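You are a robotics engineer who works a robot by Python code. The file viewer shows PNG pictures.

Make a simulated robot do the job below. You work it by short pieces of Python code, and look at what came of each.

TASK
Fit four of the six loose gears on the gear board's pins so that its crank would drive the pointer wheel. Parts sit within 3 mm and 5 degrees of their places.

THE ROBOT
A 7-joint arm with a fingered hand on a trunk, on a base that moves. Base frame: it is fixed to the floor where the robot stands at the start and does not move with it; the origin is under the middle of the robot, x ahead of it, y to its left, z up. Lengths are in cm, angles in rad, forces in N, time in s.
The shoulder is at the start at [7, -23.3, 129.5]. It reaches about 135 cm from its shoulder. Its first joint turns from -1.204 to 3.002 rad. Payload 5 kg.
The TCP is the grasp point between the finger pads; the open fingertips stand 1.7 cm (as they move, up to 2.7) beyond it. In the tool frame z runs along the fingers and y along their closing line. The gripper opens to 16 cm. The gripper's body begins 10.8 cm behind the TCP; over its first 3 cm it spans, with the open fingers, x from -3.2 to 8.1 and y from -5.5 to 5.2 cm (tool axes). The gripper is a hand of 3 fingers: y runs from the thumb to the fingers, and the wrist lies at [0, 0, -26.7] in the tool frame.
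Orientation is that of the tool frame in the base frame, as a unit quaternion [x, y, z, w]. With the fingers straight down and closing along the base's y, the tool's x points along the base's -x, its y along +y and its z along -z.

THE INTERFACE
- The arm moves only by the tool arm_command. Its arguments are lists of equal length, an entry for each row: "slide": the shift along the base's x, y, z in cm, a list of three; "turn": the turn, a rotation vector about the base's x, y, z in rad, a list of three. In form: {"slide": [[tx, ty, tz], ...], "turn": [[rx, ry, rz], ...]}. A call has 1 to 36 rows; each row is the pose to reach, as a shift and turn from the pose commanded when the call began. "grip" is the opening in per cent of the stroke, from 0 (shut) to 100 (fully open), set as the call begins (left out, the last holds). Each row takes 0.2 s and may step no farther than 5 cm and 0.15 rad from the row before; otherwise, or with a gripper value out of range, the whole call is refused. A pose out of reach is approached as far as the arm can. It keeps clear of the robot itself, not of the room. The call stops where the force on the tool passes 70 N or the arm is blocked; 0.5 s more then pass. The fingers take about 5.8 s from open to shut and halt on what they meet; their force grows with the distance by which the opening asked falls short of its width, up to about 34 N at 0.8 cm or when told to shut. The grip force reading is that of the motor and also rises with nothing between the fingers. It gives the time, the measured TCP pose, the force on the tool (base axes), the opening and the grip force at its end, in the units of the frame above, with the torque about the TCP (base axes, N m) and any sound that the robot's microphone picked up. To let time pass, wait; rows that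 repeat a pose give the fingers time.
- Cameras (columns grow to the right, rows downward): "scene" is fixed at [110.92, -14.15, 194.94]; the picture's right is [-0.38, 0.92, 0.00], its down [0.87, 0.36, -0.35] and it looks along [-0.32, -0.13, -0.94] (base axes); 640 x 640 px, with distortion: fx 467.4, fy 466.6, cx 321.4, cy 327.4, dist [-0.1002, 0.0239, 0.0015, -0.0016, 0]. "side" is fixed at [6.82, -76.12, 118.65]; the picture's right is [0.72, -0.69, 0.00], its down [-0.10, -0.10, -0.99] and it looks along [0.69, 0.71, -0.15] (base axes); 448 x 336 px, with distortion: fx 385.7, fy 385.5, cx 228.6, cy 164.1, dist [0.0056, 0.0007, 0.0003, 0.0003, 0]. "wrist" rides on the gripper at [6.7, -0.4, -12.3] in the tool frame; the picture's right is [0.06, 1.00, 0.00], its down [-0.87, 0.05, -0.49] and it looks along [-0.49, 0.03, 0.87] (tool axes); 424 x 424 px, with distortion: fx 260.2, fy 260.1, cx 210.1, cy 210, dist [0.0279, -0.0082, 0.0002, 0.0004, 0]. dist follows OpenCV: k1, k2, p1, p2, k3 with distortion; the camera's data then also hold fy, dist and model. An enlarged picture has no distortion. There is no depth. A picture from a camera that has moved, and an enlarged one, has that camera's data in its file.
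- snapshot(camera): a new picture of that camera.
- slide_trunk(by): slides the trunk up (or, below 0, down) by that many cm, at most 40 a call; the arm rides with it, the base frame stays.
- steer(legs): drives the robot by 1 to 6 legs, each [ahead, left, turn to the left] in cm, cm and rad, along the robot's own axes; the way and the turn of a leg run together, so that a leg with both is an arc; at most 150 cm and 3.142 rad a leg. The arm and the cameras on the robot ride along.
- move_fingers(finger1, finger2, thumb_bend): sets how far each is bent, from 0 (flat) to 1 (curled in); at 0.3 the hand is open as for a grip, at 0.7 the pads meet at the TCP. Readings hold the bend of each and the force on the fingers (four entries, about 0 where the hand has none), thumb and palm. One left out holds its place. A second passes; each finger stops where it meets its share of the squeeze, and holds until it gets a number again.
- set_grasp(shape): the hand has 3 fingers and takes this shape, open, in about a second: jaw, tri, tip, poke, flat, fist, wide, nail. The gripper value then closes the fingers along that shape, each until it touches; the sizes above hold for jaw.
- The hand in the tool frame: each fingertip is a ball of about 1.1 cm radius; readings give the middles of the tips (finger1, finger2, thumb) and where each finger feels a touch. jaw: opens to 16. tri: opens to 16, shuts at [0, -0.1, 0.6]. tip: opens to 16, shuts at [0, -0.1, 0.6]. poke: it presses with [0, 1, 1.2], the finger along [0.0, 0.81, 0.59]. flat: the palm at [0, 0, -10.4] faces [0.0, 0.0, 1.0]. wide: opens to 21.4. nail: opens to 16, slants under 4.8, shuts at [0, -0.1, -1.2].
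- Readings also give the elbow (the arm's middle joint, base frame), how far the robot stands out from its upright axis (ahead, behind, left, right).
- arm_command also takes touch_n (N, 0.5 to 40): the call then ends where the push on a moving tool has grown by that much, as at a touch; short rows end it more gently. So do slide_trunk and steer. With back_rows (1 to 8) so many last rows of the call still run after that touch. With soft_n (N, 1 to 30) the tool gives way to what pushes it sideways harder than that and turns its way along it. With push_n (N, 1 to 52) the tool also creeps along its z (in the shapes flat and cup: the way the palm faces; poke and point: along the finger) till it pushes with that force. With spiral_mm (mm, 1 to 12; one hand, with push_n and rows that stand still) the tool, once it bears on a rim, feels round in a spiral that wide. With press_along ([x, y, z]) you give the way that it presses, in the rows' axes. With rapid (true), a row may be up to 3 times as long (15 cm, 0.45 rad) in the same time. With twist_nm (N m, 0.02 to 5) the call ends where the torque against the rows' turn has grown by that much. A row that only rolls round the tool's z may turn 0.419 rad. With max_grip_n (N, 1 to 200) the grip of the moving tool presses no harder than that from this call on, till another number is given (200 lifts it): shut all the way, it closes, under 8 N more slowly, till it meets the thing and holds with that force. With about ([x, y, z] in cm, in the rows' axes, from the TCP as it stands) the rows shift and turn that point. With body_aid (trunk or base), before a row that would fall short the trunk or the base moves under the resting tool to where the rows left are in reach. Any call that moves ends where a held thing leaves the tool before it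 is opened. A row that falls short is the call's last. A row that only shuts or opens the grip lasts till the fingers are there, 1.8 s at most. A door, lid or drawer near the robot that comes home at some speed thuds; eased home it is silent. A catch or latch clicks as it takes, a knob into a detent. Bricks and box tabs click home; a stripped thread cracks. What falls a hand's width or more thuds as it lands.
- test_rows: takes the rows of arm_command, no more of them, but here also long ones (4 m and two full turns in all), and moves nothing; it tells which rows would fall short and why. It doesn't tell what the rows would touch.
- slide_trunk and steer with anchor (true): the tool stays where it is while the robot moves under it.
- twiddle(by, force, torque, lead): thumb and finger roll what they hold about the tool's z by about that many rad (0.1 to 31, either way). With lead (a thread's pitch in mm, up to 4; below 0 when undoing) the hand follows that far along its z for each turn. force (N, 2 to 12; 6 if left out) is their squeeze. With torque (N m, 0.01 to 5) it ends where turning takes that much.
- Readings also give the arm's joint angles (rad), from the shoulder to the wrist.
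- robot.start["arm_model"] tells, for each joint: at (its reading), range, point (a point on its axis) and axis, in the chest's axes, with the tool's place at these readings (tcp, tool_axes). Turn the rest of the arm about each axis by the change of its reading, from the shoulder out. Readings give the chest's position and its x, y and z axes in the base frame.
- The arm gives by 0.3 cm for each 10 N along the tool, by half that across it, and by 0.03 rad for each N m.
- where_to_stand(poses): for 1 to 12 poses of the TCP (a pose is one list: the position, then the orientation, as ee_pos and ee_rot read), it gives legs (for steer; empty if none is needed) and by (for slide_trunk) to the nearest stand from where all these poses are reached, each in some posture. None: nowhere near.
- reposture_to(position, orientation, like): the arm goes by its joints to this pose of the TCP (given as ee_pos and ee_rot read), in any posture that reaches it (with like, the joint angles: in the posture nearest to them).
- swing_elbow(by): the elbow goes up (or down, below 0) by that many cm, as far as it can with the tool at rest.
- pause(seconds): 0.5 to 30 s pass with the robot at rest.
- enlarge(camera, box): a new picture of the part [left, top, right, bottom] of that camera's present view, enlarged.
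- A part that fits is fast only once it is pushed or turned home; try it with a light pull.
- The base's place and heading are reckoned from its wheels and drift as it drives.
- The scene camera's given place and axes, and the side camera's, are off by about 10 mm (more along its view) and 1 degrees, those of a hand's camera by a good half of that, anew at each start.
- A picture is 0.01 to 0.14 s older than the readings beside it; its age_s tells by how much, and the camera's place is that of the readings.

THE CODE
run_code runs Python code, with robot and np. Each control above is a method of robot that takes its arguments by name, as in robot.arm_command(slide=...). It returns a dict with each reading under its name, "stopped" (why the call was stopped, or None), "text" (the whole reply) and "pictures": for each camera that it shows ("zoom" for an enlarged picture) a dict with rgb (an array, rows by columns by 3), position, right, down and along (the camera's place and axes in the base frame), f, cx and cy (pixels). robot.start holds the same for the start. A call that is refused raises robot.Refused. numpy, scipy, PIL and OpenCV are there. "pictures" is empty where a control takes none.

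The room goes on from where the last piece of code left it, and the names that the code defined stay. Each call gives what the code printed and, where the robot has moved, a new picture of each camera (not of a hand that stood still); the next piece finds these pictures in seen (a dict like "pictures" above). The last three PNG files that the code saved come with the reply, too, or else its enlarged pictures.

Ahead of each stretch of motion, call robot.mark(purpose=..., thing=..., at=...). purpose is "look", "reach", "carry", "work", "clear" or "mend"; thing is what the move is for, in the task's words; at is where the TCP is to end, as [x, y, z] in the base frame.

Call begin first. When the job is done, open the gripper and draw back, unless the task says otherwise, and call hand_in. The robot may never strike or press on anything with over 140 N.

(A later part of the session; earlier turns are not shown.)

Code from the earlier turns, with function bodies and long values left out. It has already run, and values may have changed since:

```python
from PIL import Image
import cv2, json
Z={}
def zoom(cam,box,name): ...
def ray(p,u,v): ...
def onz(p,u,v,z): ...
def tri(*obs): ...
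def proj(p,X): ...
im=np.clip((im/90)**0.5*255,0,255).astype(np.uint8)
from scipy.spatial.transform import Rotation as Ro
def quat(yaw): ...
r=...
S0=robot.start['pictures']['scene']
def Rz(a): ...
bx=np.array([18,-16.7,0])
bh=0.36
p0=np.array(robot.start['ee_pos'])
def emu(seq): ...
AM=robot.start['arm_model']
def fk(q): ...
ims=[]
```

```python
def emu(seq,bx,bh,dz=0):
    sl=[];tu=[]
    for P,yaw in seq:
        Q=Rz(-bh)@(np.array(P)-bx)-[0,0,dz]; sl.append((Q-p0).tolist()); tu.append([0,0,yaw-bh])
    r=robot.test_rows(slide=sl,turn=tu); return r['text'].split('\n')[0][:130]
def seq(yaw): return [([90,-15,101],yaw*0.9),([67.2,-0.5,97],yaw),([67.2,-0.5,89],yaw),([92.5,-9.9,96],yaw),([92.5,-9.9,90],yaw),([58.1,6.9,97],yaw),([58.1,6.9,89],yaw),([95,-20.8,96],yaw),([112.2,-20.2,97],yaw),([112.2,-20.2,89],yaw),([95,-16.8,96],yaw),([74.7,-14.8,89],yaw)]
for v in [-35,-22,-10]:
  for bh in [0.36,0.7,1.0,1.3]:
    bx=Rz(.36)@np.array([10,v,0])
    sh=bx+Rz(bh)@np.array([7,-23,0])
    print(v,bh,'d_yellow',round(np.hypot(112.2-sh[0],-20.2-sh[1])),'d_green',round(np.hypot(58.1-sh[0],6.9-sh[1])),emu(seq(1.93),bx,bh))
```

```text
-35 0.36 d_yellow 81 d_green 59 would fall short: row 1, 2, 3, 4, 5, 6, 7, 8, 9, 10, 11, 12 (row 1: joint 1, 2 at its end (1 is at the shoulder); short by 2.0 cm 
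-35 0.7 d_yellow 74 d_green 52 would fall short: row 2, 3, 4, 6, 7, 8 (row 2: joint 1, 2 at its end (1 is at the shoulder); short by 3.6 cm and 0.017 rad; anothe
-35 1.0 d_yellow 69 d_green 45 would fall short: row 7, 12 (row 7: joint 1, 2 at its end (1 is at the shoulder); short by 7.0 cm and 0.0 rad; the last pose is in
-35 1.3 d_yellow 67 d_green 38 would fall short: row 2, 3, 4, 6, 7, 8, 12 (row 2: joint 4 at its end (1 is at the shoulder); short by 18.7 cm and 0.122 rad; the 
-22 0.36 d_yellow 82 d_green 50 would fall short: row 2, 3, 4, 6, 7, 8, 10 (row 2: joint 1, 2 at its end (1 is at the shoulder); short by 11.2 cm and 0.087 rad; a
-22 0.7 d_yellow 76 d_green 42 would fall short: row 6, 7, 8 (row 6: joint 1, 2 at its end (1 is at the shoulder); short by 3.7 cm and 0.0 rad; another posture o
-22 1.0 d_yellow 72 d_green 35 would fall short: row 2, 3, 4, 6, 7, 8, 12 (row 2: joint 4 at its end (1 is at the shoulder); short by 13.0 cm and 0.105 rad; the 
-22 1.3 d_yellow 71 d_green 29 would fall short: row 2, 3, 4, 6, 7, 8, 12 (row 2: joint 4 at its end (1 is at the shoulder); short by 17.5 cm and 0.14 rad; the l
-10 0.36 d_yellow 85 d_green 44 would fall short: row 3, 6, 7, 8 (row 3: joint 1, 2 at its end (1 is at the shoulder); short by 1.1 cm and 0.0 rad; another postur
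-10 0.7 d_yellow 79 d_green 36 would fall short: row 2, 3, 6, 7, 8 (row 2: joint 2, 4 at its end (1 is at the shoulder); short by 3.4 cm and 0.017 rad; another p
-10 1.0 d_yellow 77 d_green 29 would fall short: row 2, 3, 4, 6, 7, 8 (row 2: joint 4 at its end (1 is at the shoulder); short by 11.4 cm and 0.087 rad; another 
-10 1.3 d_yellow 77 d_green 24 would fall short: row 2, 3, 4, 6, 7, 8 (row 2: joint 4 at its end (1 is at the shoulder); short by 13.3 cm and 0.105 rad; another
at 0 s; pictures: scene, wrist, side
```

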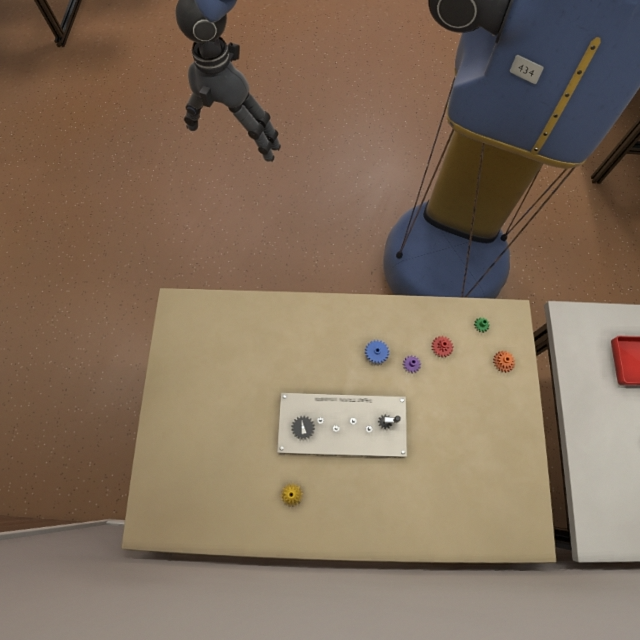

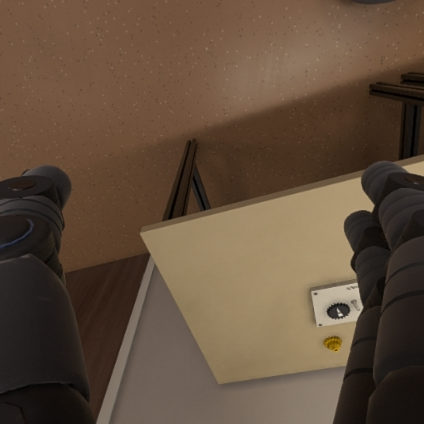

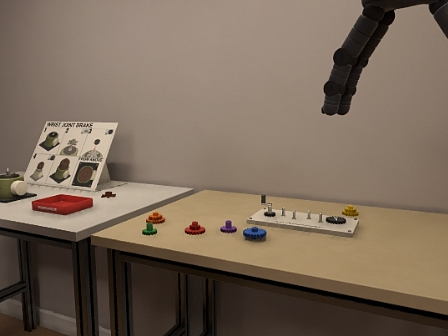

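```python
from scipy.optimize import least_squares
rng=np.array(AM['range']);mid=rng.mean(1);half=(rng[:,1]-rng[:,0])/2
AX=np.array(AM['axis']);AX/=np.linalg.norm(AX,axis=1)[:,None];PT=np.array(AM['point']);AT=np.array(AM['at'])
def fk(q):
    R=np.eye(3);t=np.zeros(3);pts=[]
    for i in range(7):
        pts.append(R@PT[i]+t)
        Ri=cv2.Rodrigues(AX[i]*(q[i]-AT[i]))[0]
        t=R@(PT[i]-Ri@PT[i])+t;R=R@Ri
    return R@np.array(AM['tcp'])+t,R@np.array(AM['tool_axes']).T,pts
RD=np.diag([-1.,1,-1])
def ik(P,yaw,q0):
    Rt=Rz(yaw)@RD
    def f(q):
        p,R,_=fk(q)
        return np.r_[(p-P)*1,50*cv2.Rodrigues(R@Rt.T)[0].ravel(),0.05*np.exp(-(half-abs(q-mid))/0.15+2)]
    s=least_squares(f,q0,max_nfev=60)
    return s.x,np.linalg.norm(s.fun[:6]),(half-abs(s.x-mid)).min()
T={'red':[67.2,-0.5,89],'green':[58.1,6.9,89],'blue':[74.7,-14.8,89],'yel':[112.2,-20.2,89],'p1':[92.5,-9.9,91]}
import time;t0=time.time()
for br,q0 in [('A',[-0.9,2.3,0.9,1.8,-0.7,0.8,0]),('B',[1.9,0.6,-1.8,1.8,-0.7,0.8,0])]:
 for u,v,bh,dz in [(10,-35,0.8,0),(10,-35,0.8,-10),(8,-22,0.7,-10),(10,-10,0.36,0),(10,-10,0.36,-10),(5,-25,0.75,-10)]:
    bx=Rz(.36)@np.array([u,v,0])
    o=[]
    for k,P in T.items():
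        Q=Rz(-bh)@(np.array(P)-bx)-[0.4,-0.65,129.47+dz]
        q,e,m=ik(Q,1.93-bh,np.array(q0)); o.append((k,round(e,1),round(m,2),int((half-abs(q-mid)).argmin())+1))
    print(br,u,v,bh,dz,[(a,float(b),float(c),d) for a,b,c,d in o],q)
print(time.time()-t0)
```

```text
A 10 -35 0.8 0 [('red', 0.1, -0.05, 2), ('green', 0.5, -0.22, 2), ('blue', 0.0, 0.04, 4), ('yel', 0.0, 0.29, 1), ('p1', 0.0, 0.25, 1)] [-0.902  2.31   0.535  2.105 -0.926  0.139 -0.042]
A 10 -35 0.8 -10 [('red', 0.0, 0.02, 2), ('green', 0.2, -0.17, 2), ('blue', 0.0, -0.0, 4), ('yel', 0.0, 0.37, 2), ('p1', 0.0, 0.31, 2)] [-0.775  2.259  0.633  2.125 -1.093  0.269 -0.054]
A 8 -22 0.7 -10 [('red', 0.0, 0.07, 4), ('green', 0.1, -0.05, 2), ('blue', 0.0, 0.04, 4), ('yel', 0.0, 0.36, 2), ('p1', 0.0, 0.34, 2)] [-0.696  2.225  0.499  2.059 -1.068  0.294 -0.288]
A 10 -10 0.36 0 [('red', 0.0, -0.03, 2), ('green', 0.4, -0.19, 2), ('blue', 0.0, 0.2, 1), ('yel', 0.0, 0.03, 1), ('p1', 0.0, 0.11, 2)] [-1.034  2.454  0.672  1.896 -0.94   0.23  -0.476]
A 10 -10 0.36 -10 [('red', 0.0, 0.05, 2), ('green', 0.2, -0.14, 2), ('blue', 0.0, 0.17, 4), ('yel', 0.0, 0.1, 2), ('p1', 0.0, 0.16, 2)] [-0.945  2.401  0.792  1.908 -1.115  0.322 -0.507]
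A 5 -25 0.75 -10 [('red', 0.0, 0.13, 4), ('green', 0.0, -0.03, 2), ('blue', 0.0, 0.08, 4), ('yel', 0.0, 0.36, 2), ('p1', 0.0, 0.34, 2)] [-0.707  2.228  0.493  2.008 -1.068  0.309 -0.281]
B 10 -35 0.8 0 [('red', 0.0, 0.17, 4), ('green', 0.0, 0.24, 4), ('blue', 0.0, 0.04, 4), ('yel', 0.0, 0.23, 5), ('p1', 0.0, 0.28, 5)] [ 2.022  0.984 -2.252  2.09  -1.191  0.073 -0.095]
B 10 -35 0.8 -10 [('red', 0.0, 0.13, 4), ('green', 0.0, 0.2, 4), ('blue', 0.0, -0.0, 4), ('yel', 0.0, 0.14, 5), ('p1', 0.0, 0.23, 5)] [ 2.245  0.963 -2.314  2.116 -1.239  0.233 -0.078]
B 8 -22 0.7 -10 [('red', 0.0, 0.07, 4), ('green', 0.0, 0.07, 4), ('blue', 0.0, 0.04, 4), ('yel', 0.0, 0.14, 5), ('p1', 0.0, 0.18, 5)] [ 2.269  1.043 -2.347  2.044 -1.285  0.231 -0.328]
B 10 -10 0.36 0 [('red', 0.0, 0.17, 4), ('green', 0.0, 0.12, 4), ('blue', 0.0, 0.21, 4), ('yel', 0.0, 0.31, 5), ('p1', 0.0, 0.32, 5)] [ 1.96   0.79  -2.215  1.878 -1.145  0.157 -0.537]
B 10 -10 0.36 -10 [('red', 0.0, 0.13, 4), ('green', 0.0, 0.08, 4), ('blue', 0.0, 0.17, 4), ('yel', 0.0, 0.24, 5), ('p1', 0.0, 0.28, 5)] [ 2.143  0.774 -2.26   1.902 -1.187  0.296 -0.525]
B 5 -25 0.75 -10 [('red', 0.0, 0.13, 4), ('green', 0.0, 0.14, 4), ('blue', 0.0, 0.09, 4), ('yel', 0.0, 0.14, 5), ('p1', 0.0, 0.18, 5)] [ 2.259  1.039 -2.349  1.992 -1.287  0.239 -0.326]
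2.497506618499756
at 0 s; pictures: none, as the robot has not moved
```

```python
res=[]
t0=time.time()
for u in [-6,-2,2]:
 for v in [-40,-30,-20,-10]:
  for bh in [0.7,0.9,1.1,1.3]:
   for dz in [0,-12]:
    bx=Rz(.36)@np.array([u,v,0]);sh=bx+Rz(bh)@np.array([7,-23,0])
    dy=np.hypot(112.2-sh[0],-20.2-sh[1])
    if dy>94 or dy<82: continue
    o=[]
    for k in ['green','blue','yel']:
        Q=Rz(-bh)@(np.array(T[k])-bx)-[0.4,-0.65,129.47+dz]
        q,e,m=ik(Q,1.93-bh,np.array([-0.7,2.3,0.6,1.8,-0.7,0.8,0])); o.append(round(float(m-e),2))
    res.append((min(o),u,v,bh,dz,round(dy),o))
res.sort(reverse=True)
for r in res[:22]:
    print(r,emu(seq(1.93),Rz(.36)@np.array([r[1],r[2],0]),r[3],r[4])[:80])
print(time.time()-t0)
```

```text
(0.2, -6, -20, 0.9, -12, 89, [0.2, 0.27, 0.39]) every row is in reach
(0.2, -6, -30, 1.1, -12, 85, [0.22, 0.2, 0.46]) every row is in reach
(0.19, -6, -30, 1.1, 0, 85, [0.19, 0.24, 0.55]) every row is in reach
(0.17, -6, -30, 1.3, 0, 84, [0.17, 0.2, 0.61]) every row is in reach
(0.16, -6, -10, 0.9, 0, 92, [0.16, 0.34, 0.27]) every row is in reach
(0.15, -6, -20, 1.1, 0, 87, [0.15, 0.25, 0.6]) every row is in reach
(0.15, -6, -20, 0.9, 0, 89, [0.15, 0.31, 0.26]) every row is in reach
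(0.14, -2, -10, 0.7, -12, 90, [0.14, 0.28, 0.28]) every row is in reach
(0.14, -6, -40, 1.1, -12, 83, [0.14, 0.23, 0.44]) every row is in reach
(0.13, -2, -20, 0.9, 0, 85, [0.13, 0.22, 0.36]) every row is in reach
(0.12, -2, -20, 0.9, -12, 85, [0.12, 0.18, 0.42]) every row is in reach
(0.12, -6, -10, 0.9, -12, 92, [0.12, 0.3, 0.43]) every row is in reach
(0.12, -6, -30, 1.3, -12, 84, [0.12, 0.15, 0.49]) every row is in reach
(0.1, -2, -10, 0.7, 0, 90, [0.1, 0.32, 0.14]) every row is in reach
(0.1, -6, -20, 1.1, -12, 87, [0.1, 0.21, 0.49]) every row is in reach
(0.09, 2, -10, 0.7, 0, 87, [0.09, 0.23, 0.22]) every row is in reach
(0.09, -6, -30, 0.9, -12, 87, [0.09, 0.27, 0.34]) every row is in reach
(0.08, -2, -10, 0.9, 0, 88, [0.08, 0.26, 0.4]) every row is in reach
(0.08, -6, -10, 1.1, 0, 91, [0.08, 0.31, 0.63]) every row is in reach
(0.07, -2, -20, 1.1, 0, 83, [0.07, 0.17, 0.6]) every row is in reach
(0.07, -2, -30, 0.9, -12, 83, [0.07, 0.18, 0.38]) every row is in reach
(0.07, -6, -20, 1.3, 0, 87, [0.07, 0.23, 0.61]) every row is in reach
15.259548664093018
at 0 s; pictures: scene, wrist, side
```

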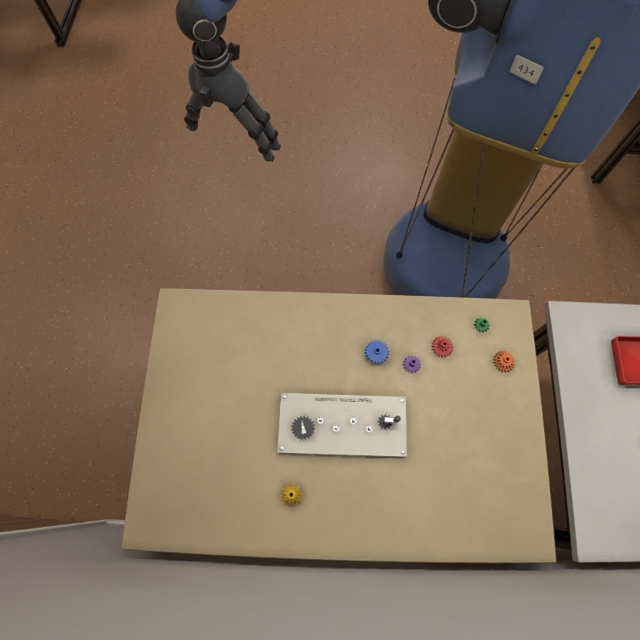

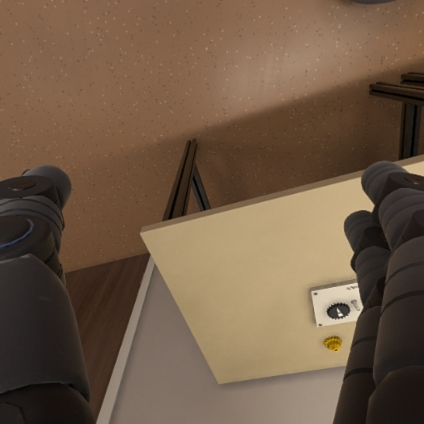

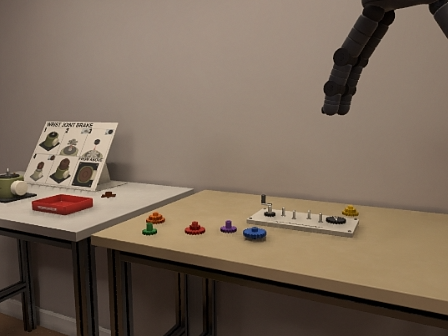

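```python
D0=robot.start['pictures']['side']
def zat(cam,X,half,base=None):
    base=base or {'scene':S0,'side':D0}[cam]
    u,v=proj(base,np.array(X))[0]
    hv=half*(0.75 if cam=='side' else 1)
    return robot.enlarge(camera=cam,box=[int(round(u-half)),int(round(v-hv)),int(round(u+half)),int(round(v+hv))])['pictures']['zoom']
P0={'p1':[92.526,-9.935,90.33],'p2':[92.203,-13.909,90.385],'p3':[95.216,-16.828,90.379],'p4':[94.923,-20.786,90.381],
's1':[83.481,-5.248,88.033],'s2':[94.514,-1.047,88.002],'s3':[103.981,-26.318,88.128],'s4':[92.958,-30.489,88.178]}
a=[];b=[]
for k,X in P0.items():
    Z['s_'+k]=zat('scene',X,20);Z['d_'+k]=zat('side',X,24)
    a.append(cv2.resize(Z['s_'+k]['rgb'][240:400,240:400],None,fx=2,fy=2,interpolation=cv2.INTER_CUBIC))
    b.append(cv2.resize(Z['d_'+k]['rgb'][126:206,184:264],None,fx=4,fy=4,interpolation=cv2.INTER_CUBIC))
Image.fromarray(np.vstack([np.hstack(a[:4]),np.hstack(a[4:]),np.hstack(b[:4]),np.hstack(b[4:])])).save('m1.png')
def rect(p,c,z,R=3.5,s=100):
    n=int(2*R*s);g=(np.arange(n)-n/2)/s
    xx,yy=np.meshgrid(g,-g)
    uv=proj(p,np.c_[c[0]+xx.ravel(),c[1]+yy.ravel(),np.full(n*n,z)]).astype(np.float32)
    return cv2.remap(p['rgb'],uv[:,0].reshape(n,n),uv[:,1].reshape(n,n),cv2.INTER_CUBIC)
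im=rect(Z['s_blue'],[74.741,-14.76],88.61,3.3,170)
for r in [3,2.75,2.4375,0.8,0.45]: cv2.circle(im,(561,561),int(r*170),(255,255,255),1)
Image.fromarray(im).save('m2.png')
```

```text
at 0 s; pictures: m1.png, m2.png
```

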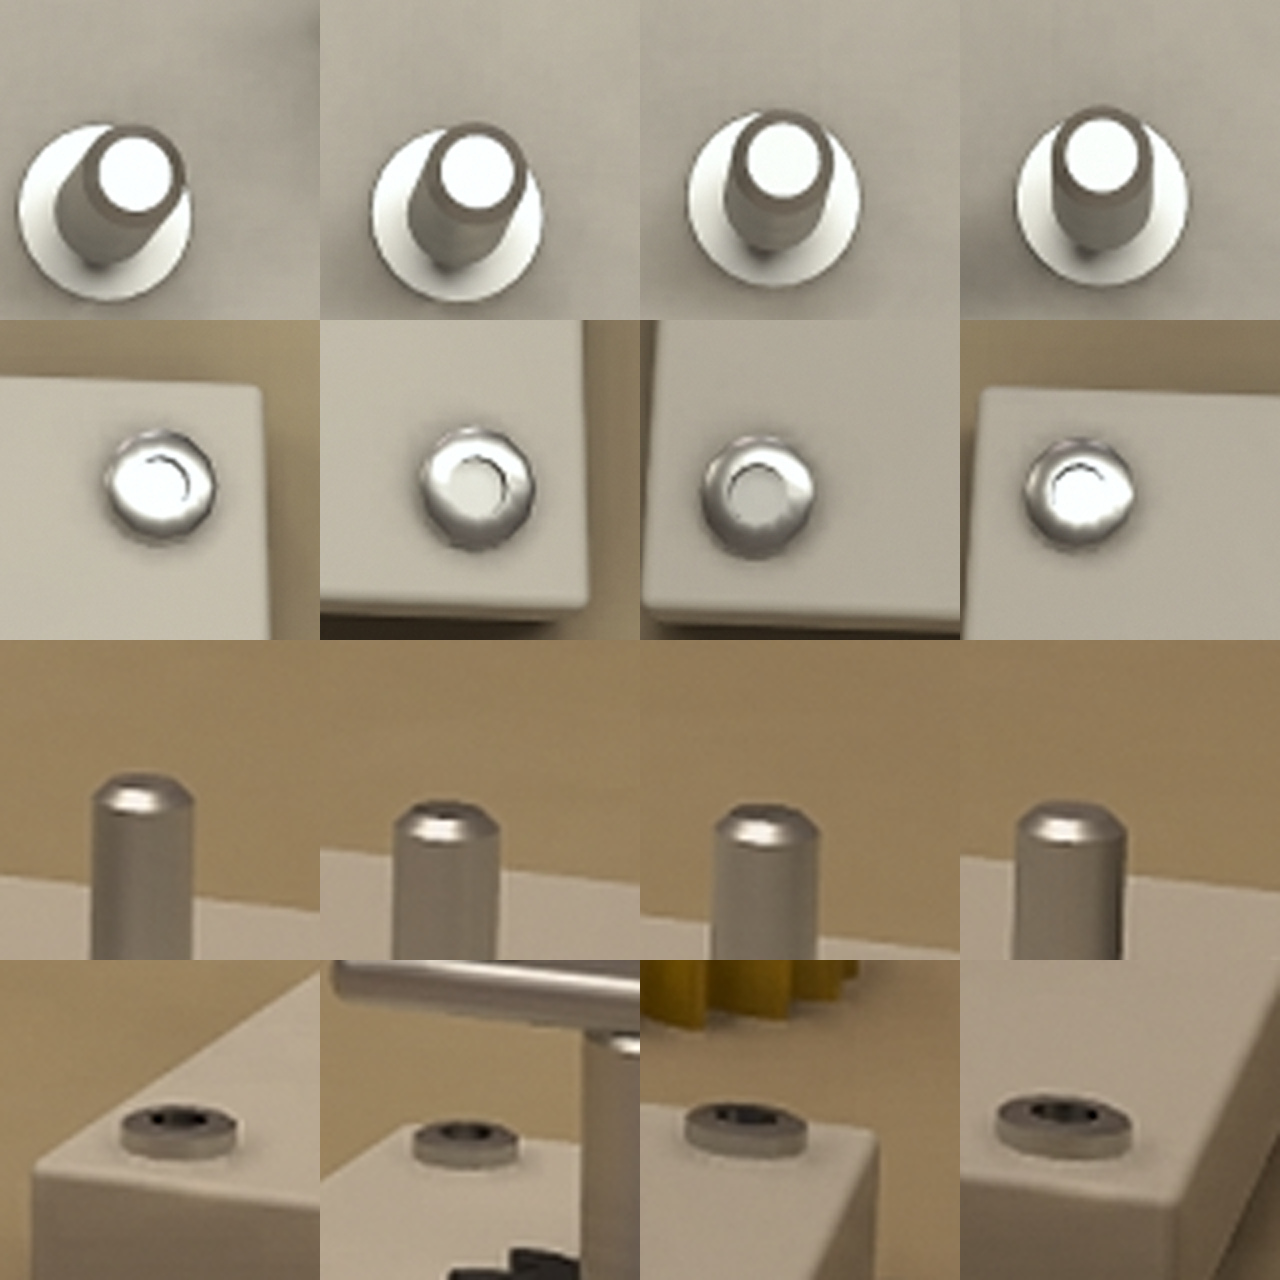

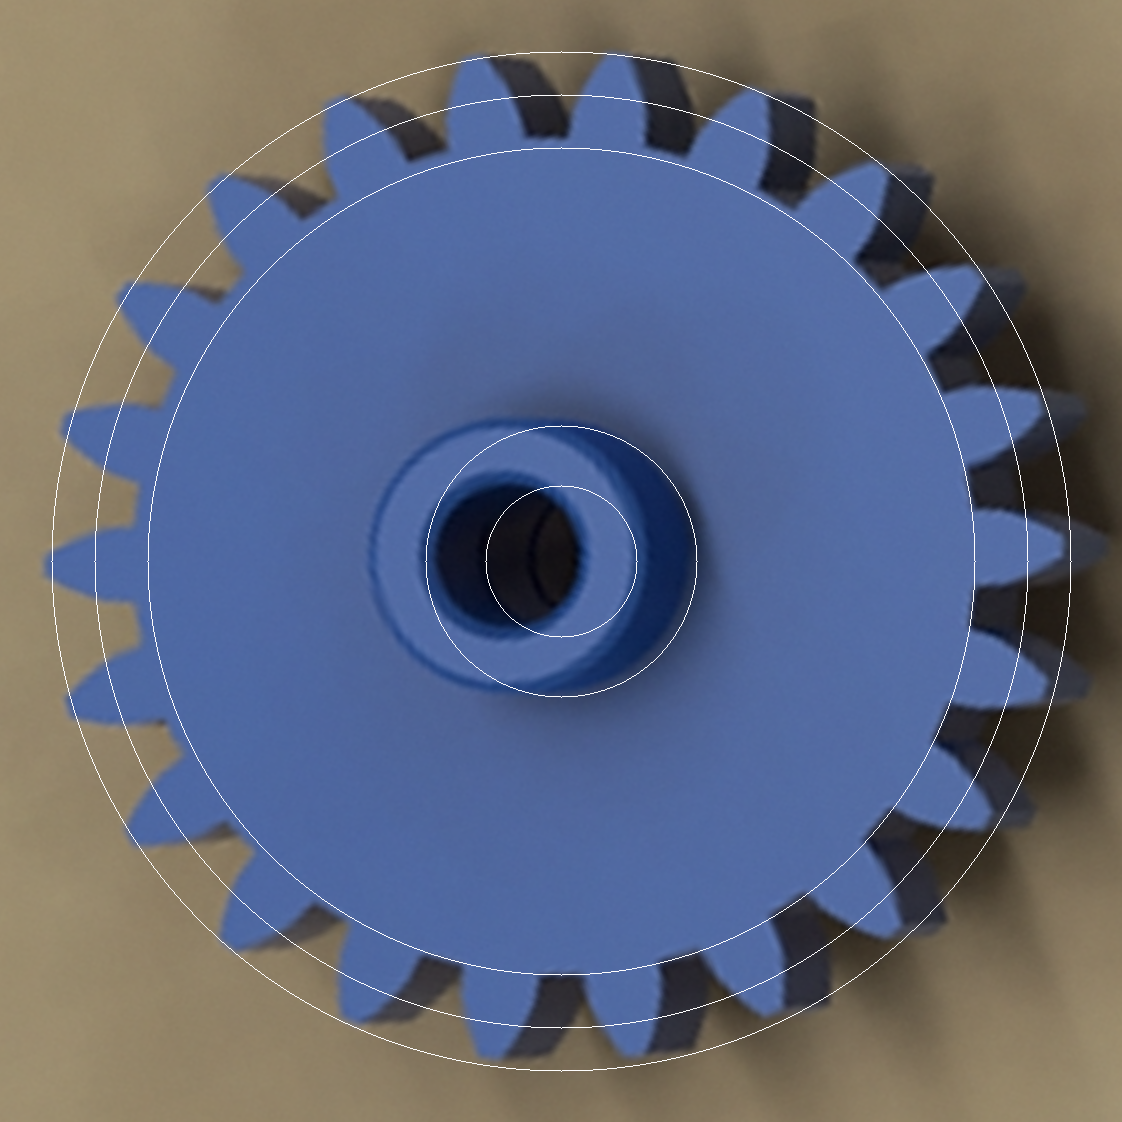

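```python
from scipy.optimize import minimize
from scipy.ndimage import map_coordinates, gaussian_filter
OBS=[]  # (cam, pic, name, u, v, sigma_px)
for k,(x,y) in dict(p1=(135,174),p2=(157,171),p3=(143,160),p4=(142,155),s1=(162,165),s2=(158,166),s3=(118,174),s4=(119,171)).items():
    OBS.append(('scene',Z['s_'+k],k,240+x/2-.25,240+y/2-.25,1.))
for k,(x,y) in dict(p1=(105,211),p2=(137,214),p3=(134,199),p4=(142,199)).items():
    OBS.append(('scene',Z['s_'+k],'w'+k[1],240+x/2-.25,240+y/2-.25,1.))
for k,(x,y) in dict(p1=(143,140),p2=(127,168),p3=(127,171),p4=(111,168),s1=(179,157),s2=(146,171),s3=(106,155),s4=(104,150)).items():
    OBS.append(('side',Z['d_'+k],k,184+x/4-.4,126+y/4-.4,.8))
for k,a,dk,b in [('blue',(328,294),'blue',(221,119)),('purple',(341,285),'purple',(228,111)),('red',(358,287),'red',(223,111.5)),('green',(372,272),'green',(200.3,159)),('orange',(371,289),'green',(256,60.5)),('yellow',(309,327),'yellow',(228,119))]:
    OBS.append(('scene',Z['s_'+k],k,*a,1.2));OBS.append(('side',Z['d_'+dk],k,*b,.8))
GN=['blue','purple','red','green','orange','yellow']
NAMES=['p1','p2','p3','p4','s1','s2','s3','s4']+GN
XY0={k:v[:2] for k,v in P0.items()};XY0.update(blue=[74.74,-14.76],purple=[74.2,-5.97],red=[67.23,-.51],green=[58.15,6.89],orange=[65.17,14.73],yellow=[112.23,-20.24])
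CAL={'scene':np.zeros(6),'side':np.zeros(6),'wrist':np.zeros(6)}
def cor(p,cam,c=None):
    c=CAL[cam] if c is None else c
    R=np.c_[p['right'],p['down'],p['along']]
    U,_,Vt=np.linalg.svd(R);R=U@Vt
    q=dict(p);q['position']=p['position']+R@c[:3]
    R2=R@cv2.Rodrigues(np.array(c[3:],float))[0]
    q['right'],q['down'],q['along']=R2.T
    return q
def unpack(x):
    cal={'scene':x[:6],'side':x[6:12],'wrist':x[12:18]}
    zp,zs,zg,zw=x[18:22];PTS={}
    tx,ty=x[22:24]
    for i,k in enumerate(NAMES):
        xy=x[24+2*i:26+2*i];dz=tx*(xy[0]-93)+ty*(xy[1]+15)
        PTS[k]=np.r_[xy,dz+(zg if k in GN else zp if k[0]=='p' else zs)]
        if k in('p1','p2','p3','p4'): PTS['w'+k[1]]=np.r_[xy,zw+dz]
    return cal,PTS
FIX={}
def ba(prior_t=1.0,prior_r=0.017,verbose=True,tilt=1e-5):
    global CAL,PTS,XB
    x0=np.r_[np.zeros(18),90.4,88.1,89.4,87.9,0,0,np.array([XY0[k] for k in NAMES]).ravel()]
    def f(x):
        cal,P=unpack(x);r=[];P.update(FIX)
        for cam,p,k,u,v,s in OBS:
            r+=list((proj(cor(p,cam,cal[cam]),P[k])[0]-[u,v])/s)
        for cam in cal:
            s=(0.6,0.01) if cam=='wrist' else (prior_t,prior_r)
            r+=list(cal[cam][:3]/s[0])+list(cal[cam][3:]/s[1])
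        r+=list(x[22:24]/tilt)
        return np.array(r)
    s=least_squares(f,x0,loss='soft_l1',x_scale='jac');XB=s.x;CAL,PTS=unpack(s.x)
    r=f(s.x)[:2*len(OBS)].reshape(-1,2)
    if verbose:
        print('rms',np.sqrt((r**2).mean()),'worst',[(OBS[i][0],OBS[i][2],r[i].round(1)) for i in np.argsort(-np.linalg.norm(r,axis=1))[:4]])
        print(CAL,s.x[22:24]);print({k:v for k,v in PTS.items() if k[0]!='w' or k=='w1'})
    return r
ba()
for a,b in [('p1','p2'),('p2','p3'),('p3','p4'),('s1','s2'),('s3','s4'),('s1','s4'),('s2','s3')]: print(a,b,np.linalg.norm(PTS[a]-PTS[b]))
def outline(N,m=0.25):
    rp=N*m/2;rr=np.array([-.25,-.16,-.07,.02,.10,.18]);hw=np.interp(rr,[-.29,-.15,0,.12,.25],[.22,.21,.175,.125,.055] if N>14 else [.19,.195,.175,.125,.045])
    sl=np.gradient(hw,rr);P=[];Nn=[]
    for i in range(N):
        R=Rz(2*np.pi*i/N)[:2,:2]
        for s in(1,-1):
            for r,h,g in zip(rr,hw,sl):
                P.append(R@[np.sqrt((rp+r)**2-h*h),s*h]);n=np.array([-g,s]);Nn.append(R@n/np.linalg.norm(n))
        P.append(R@[rp+.25,0]);Nn.append(R@[1,0])
        R=Rz(2*np.pi*(i+.5)/N)[:2,:2];P.append(R@[rp-.29,0]);Nn.append(R@[1,0])
    P=np.array(P);Nn=np.array(Nn);z=np.zeros((len(P),1))
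    return np.c_[P,z],np.c_[Nn,z]
def circ(r,n=48):
    a=np.arange(n)*2*np.pi/n;d=np.c_[np.cos(a),np.sin(a),0*a];return r*d,d
def prep(p,s=1.0): return [gaussian_filter(np.sqrt(p['rgb'][...,c].astype(float)),s) for c in range(3)]
def escore(p,I,P,Nn,e=0.025,cap=1.5):
    a=proj(p,P+e*Nn);b=proj(p,P-e*Nn)
    d=np.array([map_coordinates(c,a[:,::-1].T,order=1,mode='nearest')-map_coordinates(c,b[:,::-1].T,order=1,mode='nearest') for c in I])
    return np.tanh(np.linalg.norm(d,axis=0)/cap).mean()
def fitgear(p,N,c,z,search=0.15,ph=None,scale=False):
    P,Nn=outline(N);best=[]
    I=prep(p,2.0)
    def f(x,I,e): 
        R=Rz(x[2]/(N/8));s=1+(x[3]/3 if len(x)>3 else 0)
        return -escore(p,I,s*P@R.T+[x[0],x[1],z],Nn@R.T,e)
    g=np.arange(-search,search+1e-6,0.075) if search else [0]
    for dx in g:
        for dy in g:
            for a in (np.arange(10)*2*np.pi/N/10 if ph is None else [np.radians(ph)]):
                x=np.array([c[0]+dx,c[1]+dy,a*N/8]);best.append((f(x,I,0.05),tuple(x)))
    best.sort();I=prep(p,0.9);out=[]
    for _,x in best[:4]:
        x=np.array(x+((0,) if scale else ()))
        s=minimize(f,x,args=(I,0.022),method='Nelder-Mead',options=dict(initial_simplex=np.vstack([x,x+0.04*np.eye(len(x))]),xatol=1e-3,fatol=1e-5));out.append((s.fun,tuple(s.x)))
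    fv,x=min(out)
    return dict(c=np.array([x[0],x[1],z]),ph=float(np.degrees(x[2]/(N/8))%(360/N)),N=N,sc=round(float(-fv),3),s=float(1+x[3]/3) if scale else 1)
def draw(p,gs,im=None,k=1):
    im=cv2.resize(p['rgb'],None,fx=k,fy=k,interpolation=cv2.INTER_CUBIC) if im is None else im
    for g in gs:
        X=g if isinstance(g,np.ndarray) else g.get('s',1)*outline(g['N'])[0]@Rz(np.radians(g['ph'])).T+g['c']
        for u,v in proj(p,X): cv2.circle(im,(int(round((u+.5)*k-.5)),int(round((v+.5)*k-.5))),1,(0,255,255),-1)
    return im
zt=PTS['red'][2]-2.6;zw=PTS['w1'][2];G={};ims=[]
for k,tiers in dict(red=[(20,.8),(10,1.8)],yellow=[(18,.8),(12,1.8)],green=[(14,.8)],blue=[(22,1.8)]).items():
    p=cor(Z['s_'+k],'scene');G[k]=[fitgear(p,N,PTS[k],zt+h,0.075,scale=True) for N,h in tiers];print(k,G[k]);ims.append(draw(p,G[k])[100:540,100:540])
for k,N,uv in [('ptr',20,(320,324)),('crank',12,(295,311))]:
    p=cor(Z['s_'+k],'scene');G[k]=[fitgear(p,N,onz(p,*uv,zw+.8),zw+.8,scale=True)];print(k,G[k]);ims.append(draw(p,G[k])[100:540,100:540])
print(np.linalg.norm((G['ptr'][0]['c']-PTS['p4'])[:2]),np.linalg.norm((G['crank'][0]['c']-PTS['p1'])[:2]))
Image.fromarray(np.vstack([np.hstack(ims[:3]),np.hstack(ims[3:])])).save('m1.png')
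```

```text
rms 0.23613487762959967 worst [('side', 'blue', array([-0.3, -0.9])), ('side', 'green', array([0.2, 0.8])), ('side', 'purple', array([0.5, 0.1])), ('side', 'orange', array([-0.4, -0.3]))]
{'scene': array([ 0.197,  0.151,  0.145, -0.021, -0.001,  0.001]), 'side': array([ 0.143, -0.164, -0.188,  0.002,  0.006,  0.001]), 'wrist': array([-0.,  0., -0.,  0., -0., -0.])} [-0.  0.]
{'p1': array([94.784, -9.086, 90.154]), 'w1': array([94.784, -9.086, 87.75 ]), 'p2': array([ 94.473, -13.077,  90.154]), 'p3': array([ 97.511, -16.049,  90.154]), 'p4': array([ 97.197, -20.039,  90.154]), 's1': array([85.769, -4.327, 87.848]), 's2': array([96.805, -0.192, 87.848]), 's3': array([106.351, -25.654,  87.848]), 's4': array([ 95.293, -29.808,  87.848]), 'blue': array([ 76.985, -13.791,  89.008]), 'purple': array([76.384, -4.978, 89.008]), 'red': array([69.356,  0.545, 89.008]), 'green': array([60.168,  8.003, 89.008]), 'orange': array([67.191, 15.781, 89.008]), 'yellow': array([114.531, -19.639,  89.008])}
p1 p2 4.003067001321266
p2 p3 4.25050927567229
p3 p4 4.001759147211052
s1 s2 11.784849512743063
s3 s4 11.812056565446333
s1 s4 27.202541892542165
s2 s3 27.192739666219182
red [{'c': array([69.39 ,  0.536, 87.208]), 'ph': 0.612256329612935, 'N': 20, 'sc': 0.922, 's': 0.9906390172497027}, {'c': array([69.387,  0.539, 88.208]), 'ph': 18.613559638548573, 'N': 10, 'sc': 0.725, 's': 0.9735665622343841}]
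yellow [{'c': array([114.546, -19.633,  87.208]), 'ph': 17.158218828511004, 'N': 18, 'sc': 0.968, 's': 0.9919184367682896}, {'c': array([114.547, -19.636,  88.208]), 'ph': 7.2103667979493915, 'N': 12, 'sc': 0.936, 's': 0.9846804637973804}]
green [{'c': array([60.226,  8.007, 87.208]), 'ph': 4.093788417040082, 'N': 14, 'sc': 0.885, 's': 0.9873569429735256}]
blue [{'c': array([ 76.996, -13.797,  88.208]), 'ph': 1.0920387348877518, 'N': 22, 'sc': 0.96, 's': 0.9927620112493645}]
ptr [{'c': array([100.23 , -23.023,  88.55 ]), 'ph': 16.030179658439057, 'N': 20, 'sc': 0.764, 's': 0.9970117572662273}]
crank [{'c': array([91.926, -6.289, 88.55 ]), 'ph': 20.68686466895303, 'N': 12, 'sc': 0.681, 's': 0.9940464919008949}]
4.254697868144802 3.9987828580090654
at 0 s; pictures: m1.png
```

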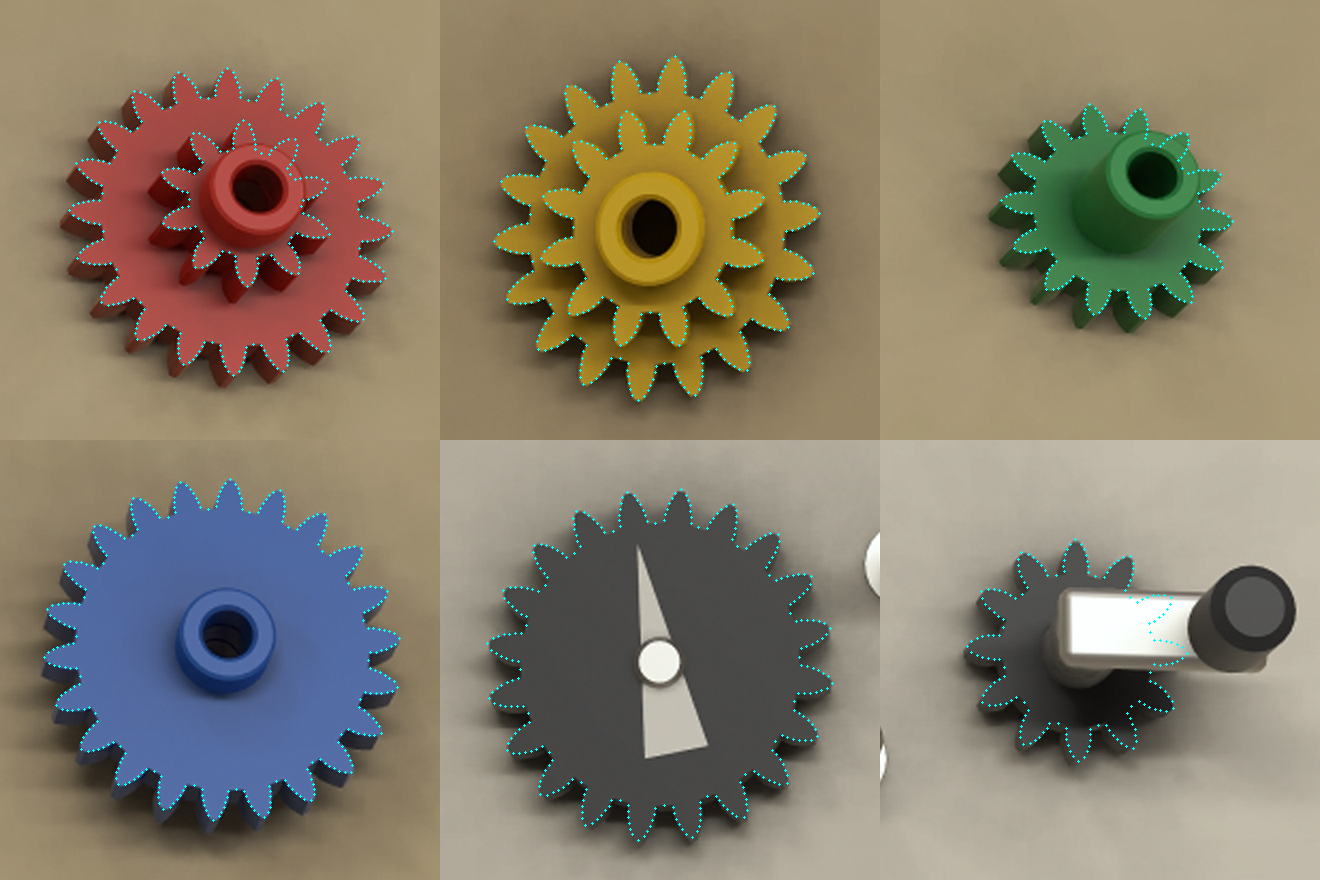

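```python
robot.mark(purpose='reach',thing='red gear',at=[80.5,-8.5,119.2])
r=robot.steer(legs=[[-7.4,-20.2,0.95]])
print(r['text'])
```

```text
time_s: 3.0
ee_pos: [82.33, -10.15, 119.29]
ee_rot: [-0.452, 0.892, 0.001, -0.002]
ft_force: [0.2, 0.4, -0.3]
torque: [0.01, 0.0, 0.0]
gripper_width: 16.01
gripper_force: 0.1
shape: jaw
bend: [0.3, 0.3, 0.3]
finger forces: [0.1, 0.0, 0.0, 0.0, 0.1, 0.0]
fingertips: [[1.52, 9.03, 0.59], [-1.51, 8.94, 0.53], [0.02, -9.17, 0.48]]
joint angles: [-0.075, 2.29, 0.044, 2.039, -1.155, 0.599, 0.644]
elbow: [63.81, -48.72, 166.15]
trunk travel left (down, up): [-68.5, 25.5]
robot x, y, heading: [3.01, -20.99, 0.937]
stands out: [61.9, 28.0, 28.0, 76.2]
chest position: [3.63, -21.14, 129.45]
chest axes: [[0.5923, 0.8057, -0.0022], [-0.8057, 0.5923, 0.0053], [0.0055, -0.0014, 1.0]]
at 3 s; pictures: scene, wrist, side
```

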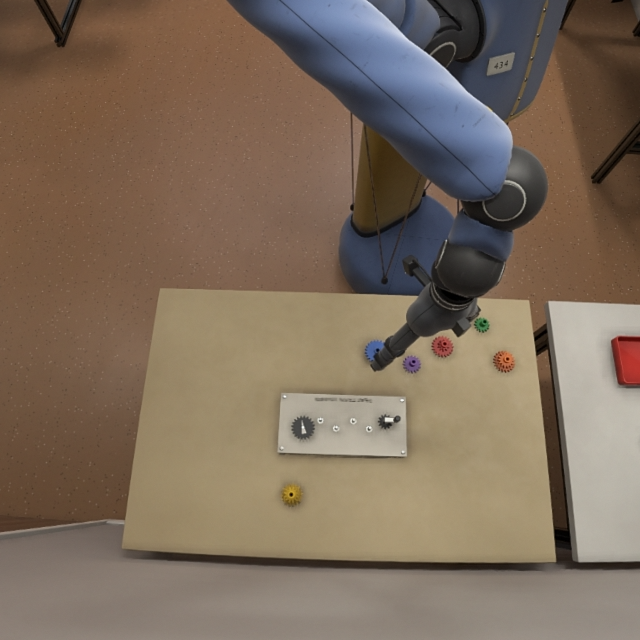

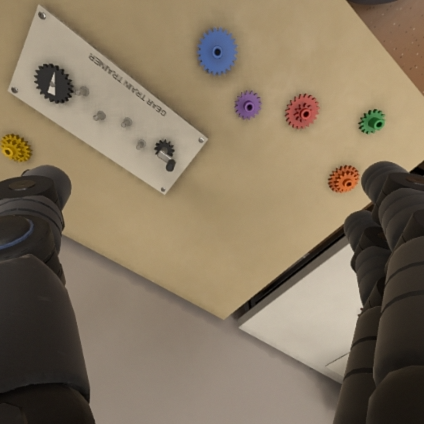

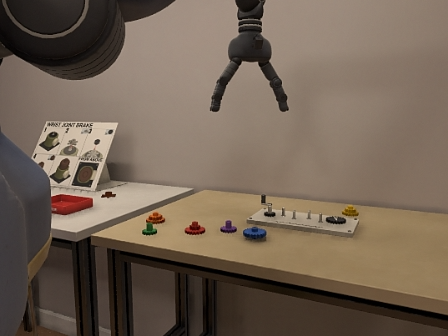

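```python
last=r
NAMES=['p1','p2','p3','p4','s1','s2','s3','s4','ptr','crank']+GN
XY0={k:PTS[k][:2] for k in NAMES if k in PTS};XY0['ptr']=G['ptr'][0]['c'][:2];XY0['crank']=G['crank'][0]['c'][:2]
def unpack(x):
    cal={'scene':x[:6],'side':x[6:12],'wrist':x[12:18]}
    zp,zs,zg,zw=x[18:22];PTS={}
    tx,ty=x[22:24]
    for i,k in enumerate(NAMES):
        xy=x[24+2*i:26+2*i];dz=tx*(xy[0]-93)+ty*(xy[1]+15)
        PTS[k]=np.r_[xy,dz+(zg if k in GN else zw+.8 if k in('ptr','crank') else zp if k[0]=='p' else zs)]
        if k in('p1','p2','p3','p4'): PTS['w'+k[1]]=np.r_[xy,zw+dz]
        if k in GN: PTS[k+'L']=PTS[k]-[0,0,1.8];PTS[k+'U']=PTS[k]-[0,0,.8]
    return cal,PTS
_out=outline
import functools
@functools.lru_cache(None)
def outline(N):
    P,Nn=_out(N);return P*(1-0.025/(N/8)),Nn
TI={'redL':20,'yellowL':18,'yellowU':12,'greenL':14,'blueU':22,'purpleL':16,'orangeU':14,'ptr':20,'crank':12}
CAL,PTS=unpack(np.r_[XB[:24],np.array([XY0[k] for k in NAMES]).ravel()])
for k,N in TI.items():
    p0_=Z['s_'+k.rstrip('LU')];p=cor(p0_,'scene');g=fitgear(p,N,PTS[k],PTS[k][2],0)
    OBS.append(('scene',p0_,k,*proj(p,g['c'])[0],0.5))
W1=seen['wrist'];R1=r
WZ={k:zat('wrist',PTS[k],35,W1) for k in ['redL','blueU','purpleL','greenL','orangeU','ptr','crank']}
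WZ['yellowL']=robot.enlarge(camera='wrist',box=[0,113,70,183])['pictures']['zoom']
ims=[draw(p,[np.array([PTS[k]])]) for k,p in WZ.items()]
print([i.shape for i in ims])
Image.fromarray(np.vstack([np.hstack(ims[:4]),np.hstack(ims[4:])])).save('m1.png')
H1=zoom('side',[200,60,300,135],'h1')
```

```text
[(424, 424, 3), (424, 424, 3), (424, 424, 3), (424, 424, 3), (424, 424, 3), (424, 424, 3), (424, 424, 3), (424, 424, 3)]
h1 (333, 448, 3) {'position': array([  6.82, -76.11, 118.65]), 'right': array([ 0.72 , -0.694,  0.   ]), 'down': array([-0.101, -0.105, -0.989]), 'along': array([ 0.686,  0.712, -0.146]), 'f': 1710.6, 'cx': 129.0, 'cy': 461.7, 'age_s': 0.043}
at 3 s; pictures: m1.png, h1.png
```

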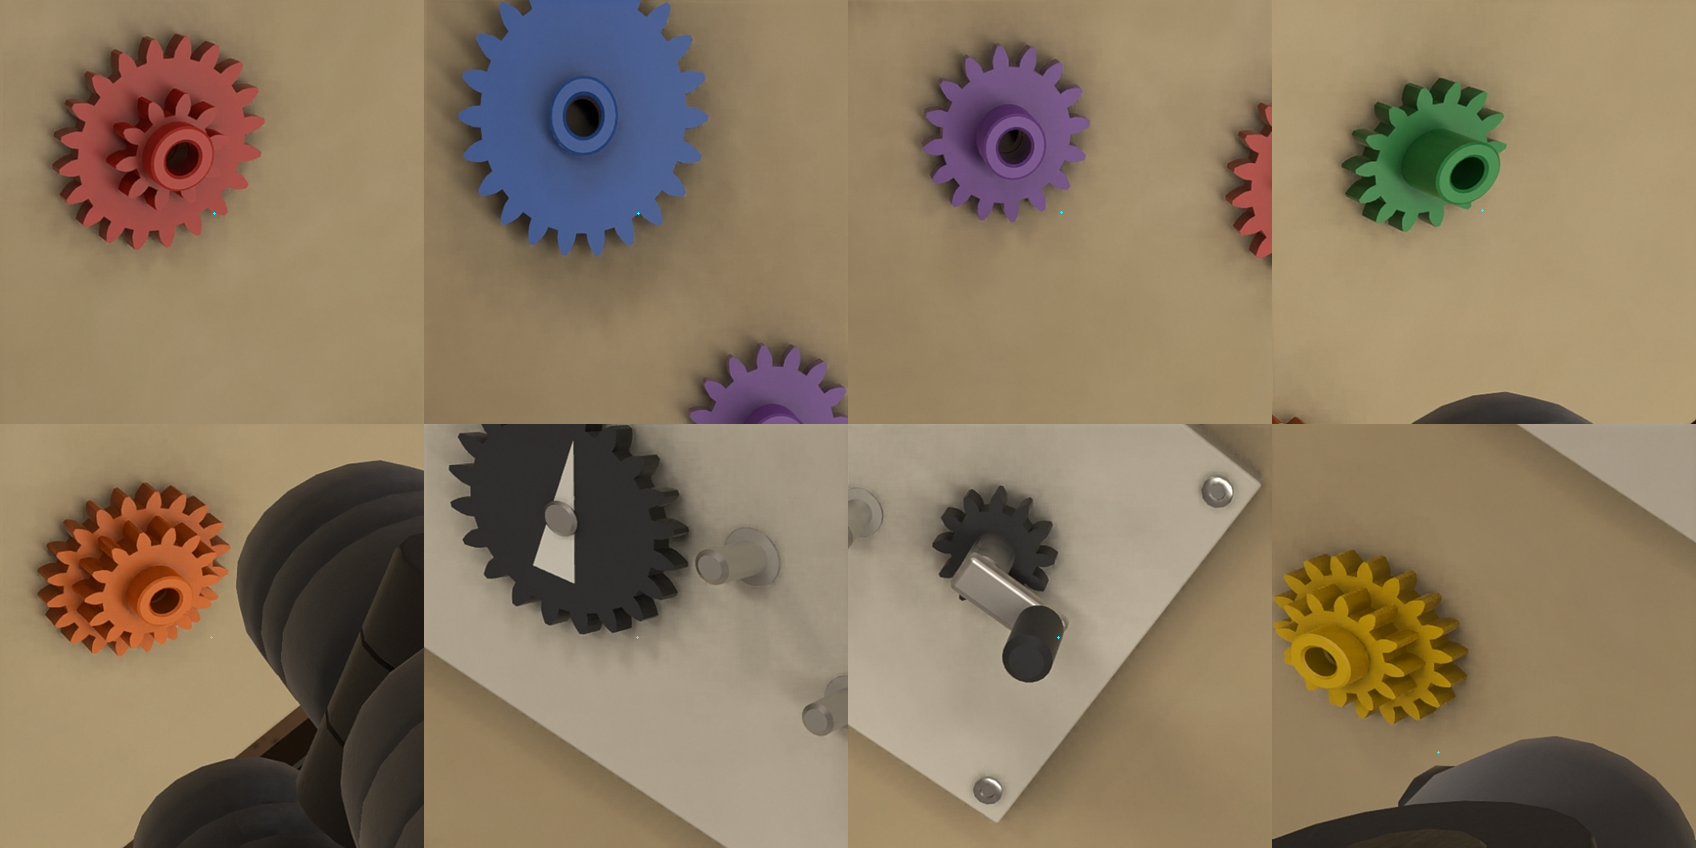

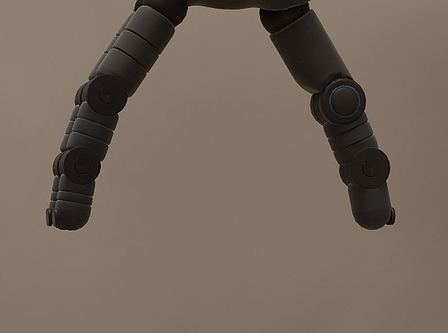

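```python
for k,pk,u,v in [('red','redL',183,156),('blue','blueU',584-424,115.5),('purple','purpleL',1014-848,146),('green','greenL',1468-1272,172),('orange','orangeU',165,600-424),('yellow','yellowL',1319-1272,661-424),('s1','crank',1217.5-848,492-424),('s2','crank',987.5-848,792-424),('p4','ptr',710-424,567-424),('p3','ptr',817-424,720-424)]:
    OBS.append(('wrist',WZ[pk],k,u,v,1.0))
def pose(r): return np.array(r['ee_pos']),Ro.from_quat(r['ee_rot']).as_matrix()
t,R=pose(R1);FIX['th1']=t+R@[0,-9.18,0.49]
OBS.append(('side',H1,'th1',371,211,1.5))
_=ba(1.5,0.025)
def addgear(cam,p0_,k,sig=0.5,search=0.075):
    p=cor(p0_,cam);g=fitgear(p,TI[k],PTS[k],PTS[k][2],search)
    OBS.append((cam,p0_,k,*proj(p,g['c'])[0],sig));print(k,g['c']-PTS[k],round(g['ph'],2),g['sc']);return draw(p,[g])
ims=[addgear('wrist',p,k) for k,p in WZ.items()]
_=ba(1.5,0.025)
Image.fromarray(np.vstack([np.hstack(ims[:4]),np.hstack(ims[4:])])).save('m1.png')
print(R.T@(W1['position']-t),R.T@np.c_[W1['right'],W1['down'],W1['along']])
for a,b in [('p1','p2'),('p2','p3'),('p3','p4'),('s1','s2'),('s1','s4')]: print(a,b,np.linalg.norm(PTS[a]-PTS[b]))
```

```text
rms 0.415196746102878 worst [('scene', 'orange', array([-1.2,  1.1])), ('scene', 'green', array([0.2, 1.6])), ('wrist', 'red', array([-0.3,  1.4])), ('scene', 'purple', array([0.8, 1.1]))]
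{'scene': array([-3.026, -0.076,  2.14 , -0.018,  0.006,  0.021]), 'side': array([ 0.723, -0.058,  0.472,  0.002,  0.028,  0.004]), 'wrist': array([-0.398, -0.029, -0.116, -0.005, -0.005, -0.009])} [-0. -0.]
{'p1': array([ 95.303, -12.276,  90.529]), 'w1': array([ 95.303, -12.276,  88.218]), 'p2': array([ 94.914, -16.178,  90.529]), 'p3': array([ 97.826, -19.152,  90.529]), 'p4': array([ 97.437, -23.055,  90.529]), 's1': array([86.562, -7.423, 88.271]), 's2': array([97.465, -3.607, 88.271]), 's3': array([106.279, -28.749,  88.271]), 's4': array([ 95.356, -32.587,  88.271]), 'ptr': array([100.345, -26.037,  89.018]), 'crank': array([92.571, -9.485, 89.018]), 'blue': array([ 77.752, -16.513,  89.407]), 'blueL': array([ 77.752, -16.513,  87.607]), 'blueU': array([ 77.752, -16.513,  88.607]), 'purple': array([77.372, -7.845, 89.407]), 'purpleL': array([77.372, -7.845, 87.607]), 'purpleU': array([77.372, -7.845, 88.607]), 'red': array([70.582, -2.304, 89.407]), 'redL': array([70.582, -2.304, 87.607]), 'redU': array([70.582, -2.304, 88.607]), 'green': array([61.748,  5.218, 89.407]), 'greenL': array([61.748,  5.218, 87.607]), 'greenU': array([61.748,  5.218, 88.607]), 'orange': array([68.801, 12.665, 89.407]), 'orangeL': array([68.801, 12.665, 87.607]), 'orangeU': array([68.801, 12.665, 88.607]), 'yellow': array([114.429, -23.027,  89.407]), 'yellowL': array([114.429, -23.027,  87.607]), 'yellowU': array([114.429, -23.027,  88.607])}
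redL [0.026 0.005 0.   ] 17.36 0.759
blueU [ 0.021 -0.004  0.   ] 16.22 0.708
purpleL [0.022 0.005 0.   ] 21.08 0.775
greenL [0.017 0.019 0.   ] 2.73 0.805
orangeU [ 0.019 -0.013  0.   ] 3.65 0.773
ptr [-0.002  0.001  0.   ] 14.74 0.619
crank [0.001 0.003 0.   ] 19.32 0.511
yellowL [-0.026  0.003  0.   ] 16.13 0.724
rms 0.45196733480667883 worst [('wrist', 'red', array([-1.,  2.])), ('scene', 'orange', array([-1.3,  1. ])), ('scene', 'green', array([0.4, 1.5])), ('scene', 'purple', array([0.9, 1.2]))]
{'scene': array([-3.032, -0.14 ,  2.333, -0.019,  0.006,  0.021]), 'side': array([ 0.777, -0.1  ,  0.719,  0.002,  0.028,  0.004]), 'wrist': array([-0.386, -0.061, -0.102, -0.006, -0.005, -0.009])} [-0. -0.]
{'p1': array([ 95.301, -12.272,  90.595]), 'w1': array([ 95.301, -12.272,  88.282]), 'p2': array([ 94.913, -16.165,  90.595]), 'p3': array([ 97.818, -19.133,  90.595]), 'p4': array([ 97.43 , -23.027,  90.595]), 's1': array([86.58 , -7.429, 88.342]), 's2': array([97.459, -3.62 , 88.342]), 's3': array([106.252, -28.707,  88.342]), 's4': array([ 95.356, -32.535,  88.342]), 'ptr': array([100.332, -26.002,  89.082]), 'crank': array([92.574, -9.485, 89.082]), 'blue': array([ 77.795, -16.5  ,  89.476]), 'blueL': array([ 77.795, -16.5  ,  87.676]), 'blueU': array([ 77.795, -16.5  ,  88.676]), 'purple': array([77.416, -7.849, 89.476]), 'purpleL': array([77.416, -7.849, 87.676]), 'purpleU': array([77.416, -7.849, 88.676]), 'red': array([70.644, -2.321, 89.476]), 'redL': array([70.644, -2.321, 87.676]), 'redU': array([70.644, -2.321, 88.676]), 'green': array([61.828,  5.184, 89.476]), 'greenL': array([61.828,  5.184, 87.676]), 'greenU': array([61.828,  5.184, 88.676]), 'orange': array([68.861, 12.611, 89.476]), 'orangeL': array([68.861, 12.611, 87.676]), 'orangeU': array([68.861,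 12.611, 88.676]), 'yellow': array([114.384, -22.999,  89.476]), 'yellowL': array([114.384, -22.999,  87.676]), 'yellowU': array([114.384, -22.999,  88.676])}
[  6.646  -0.255 -12.283] [[ 0.059 -0.87  -0.49 ]
 [ 0.998  0.053  0.027]
 [ 0.003 -0.491  0.871]]
p1 p2 3.9123656298877503
p2 p3 4.152647060822883
p3 p4 3.9132545503458824
s1 s2 11.52660774943796
s1 s4 26.595448051867468
at 3 s; pictures: m1.png
```

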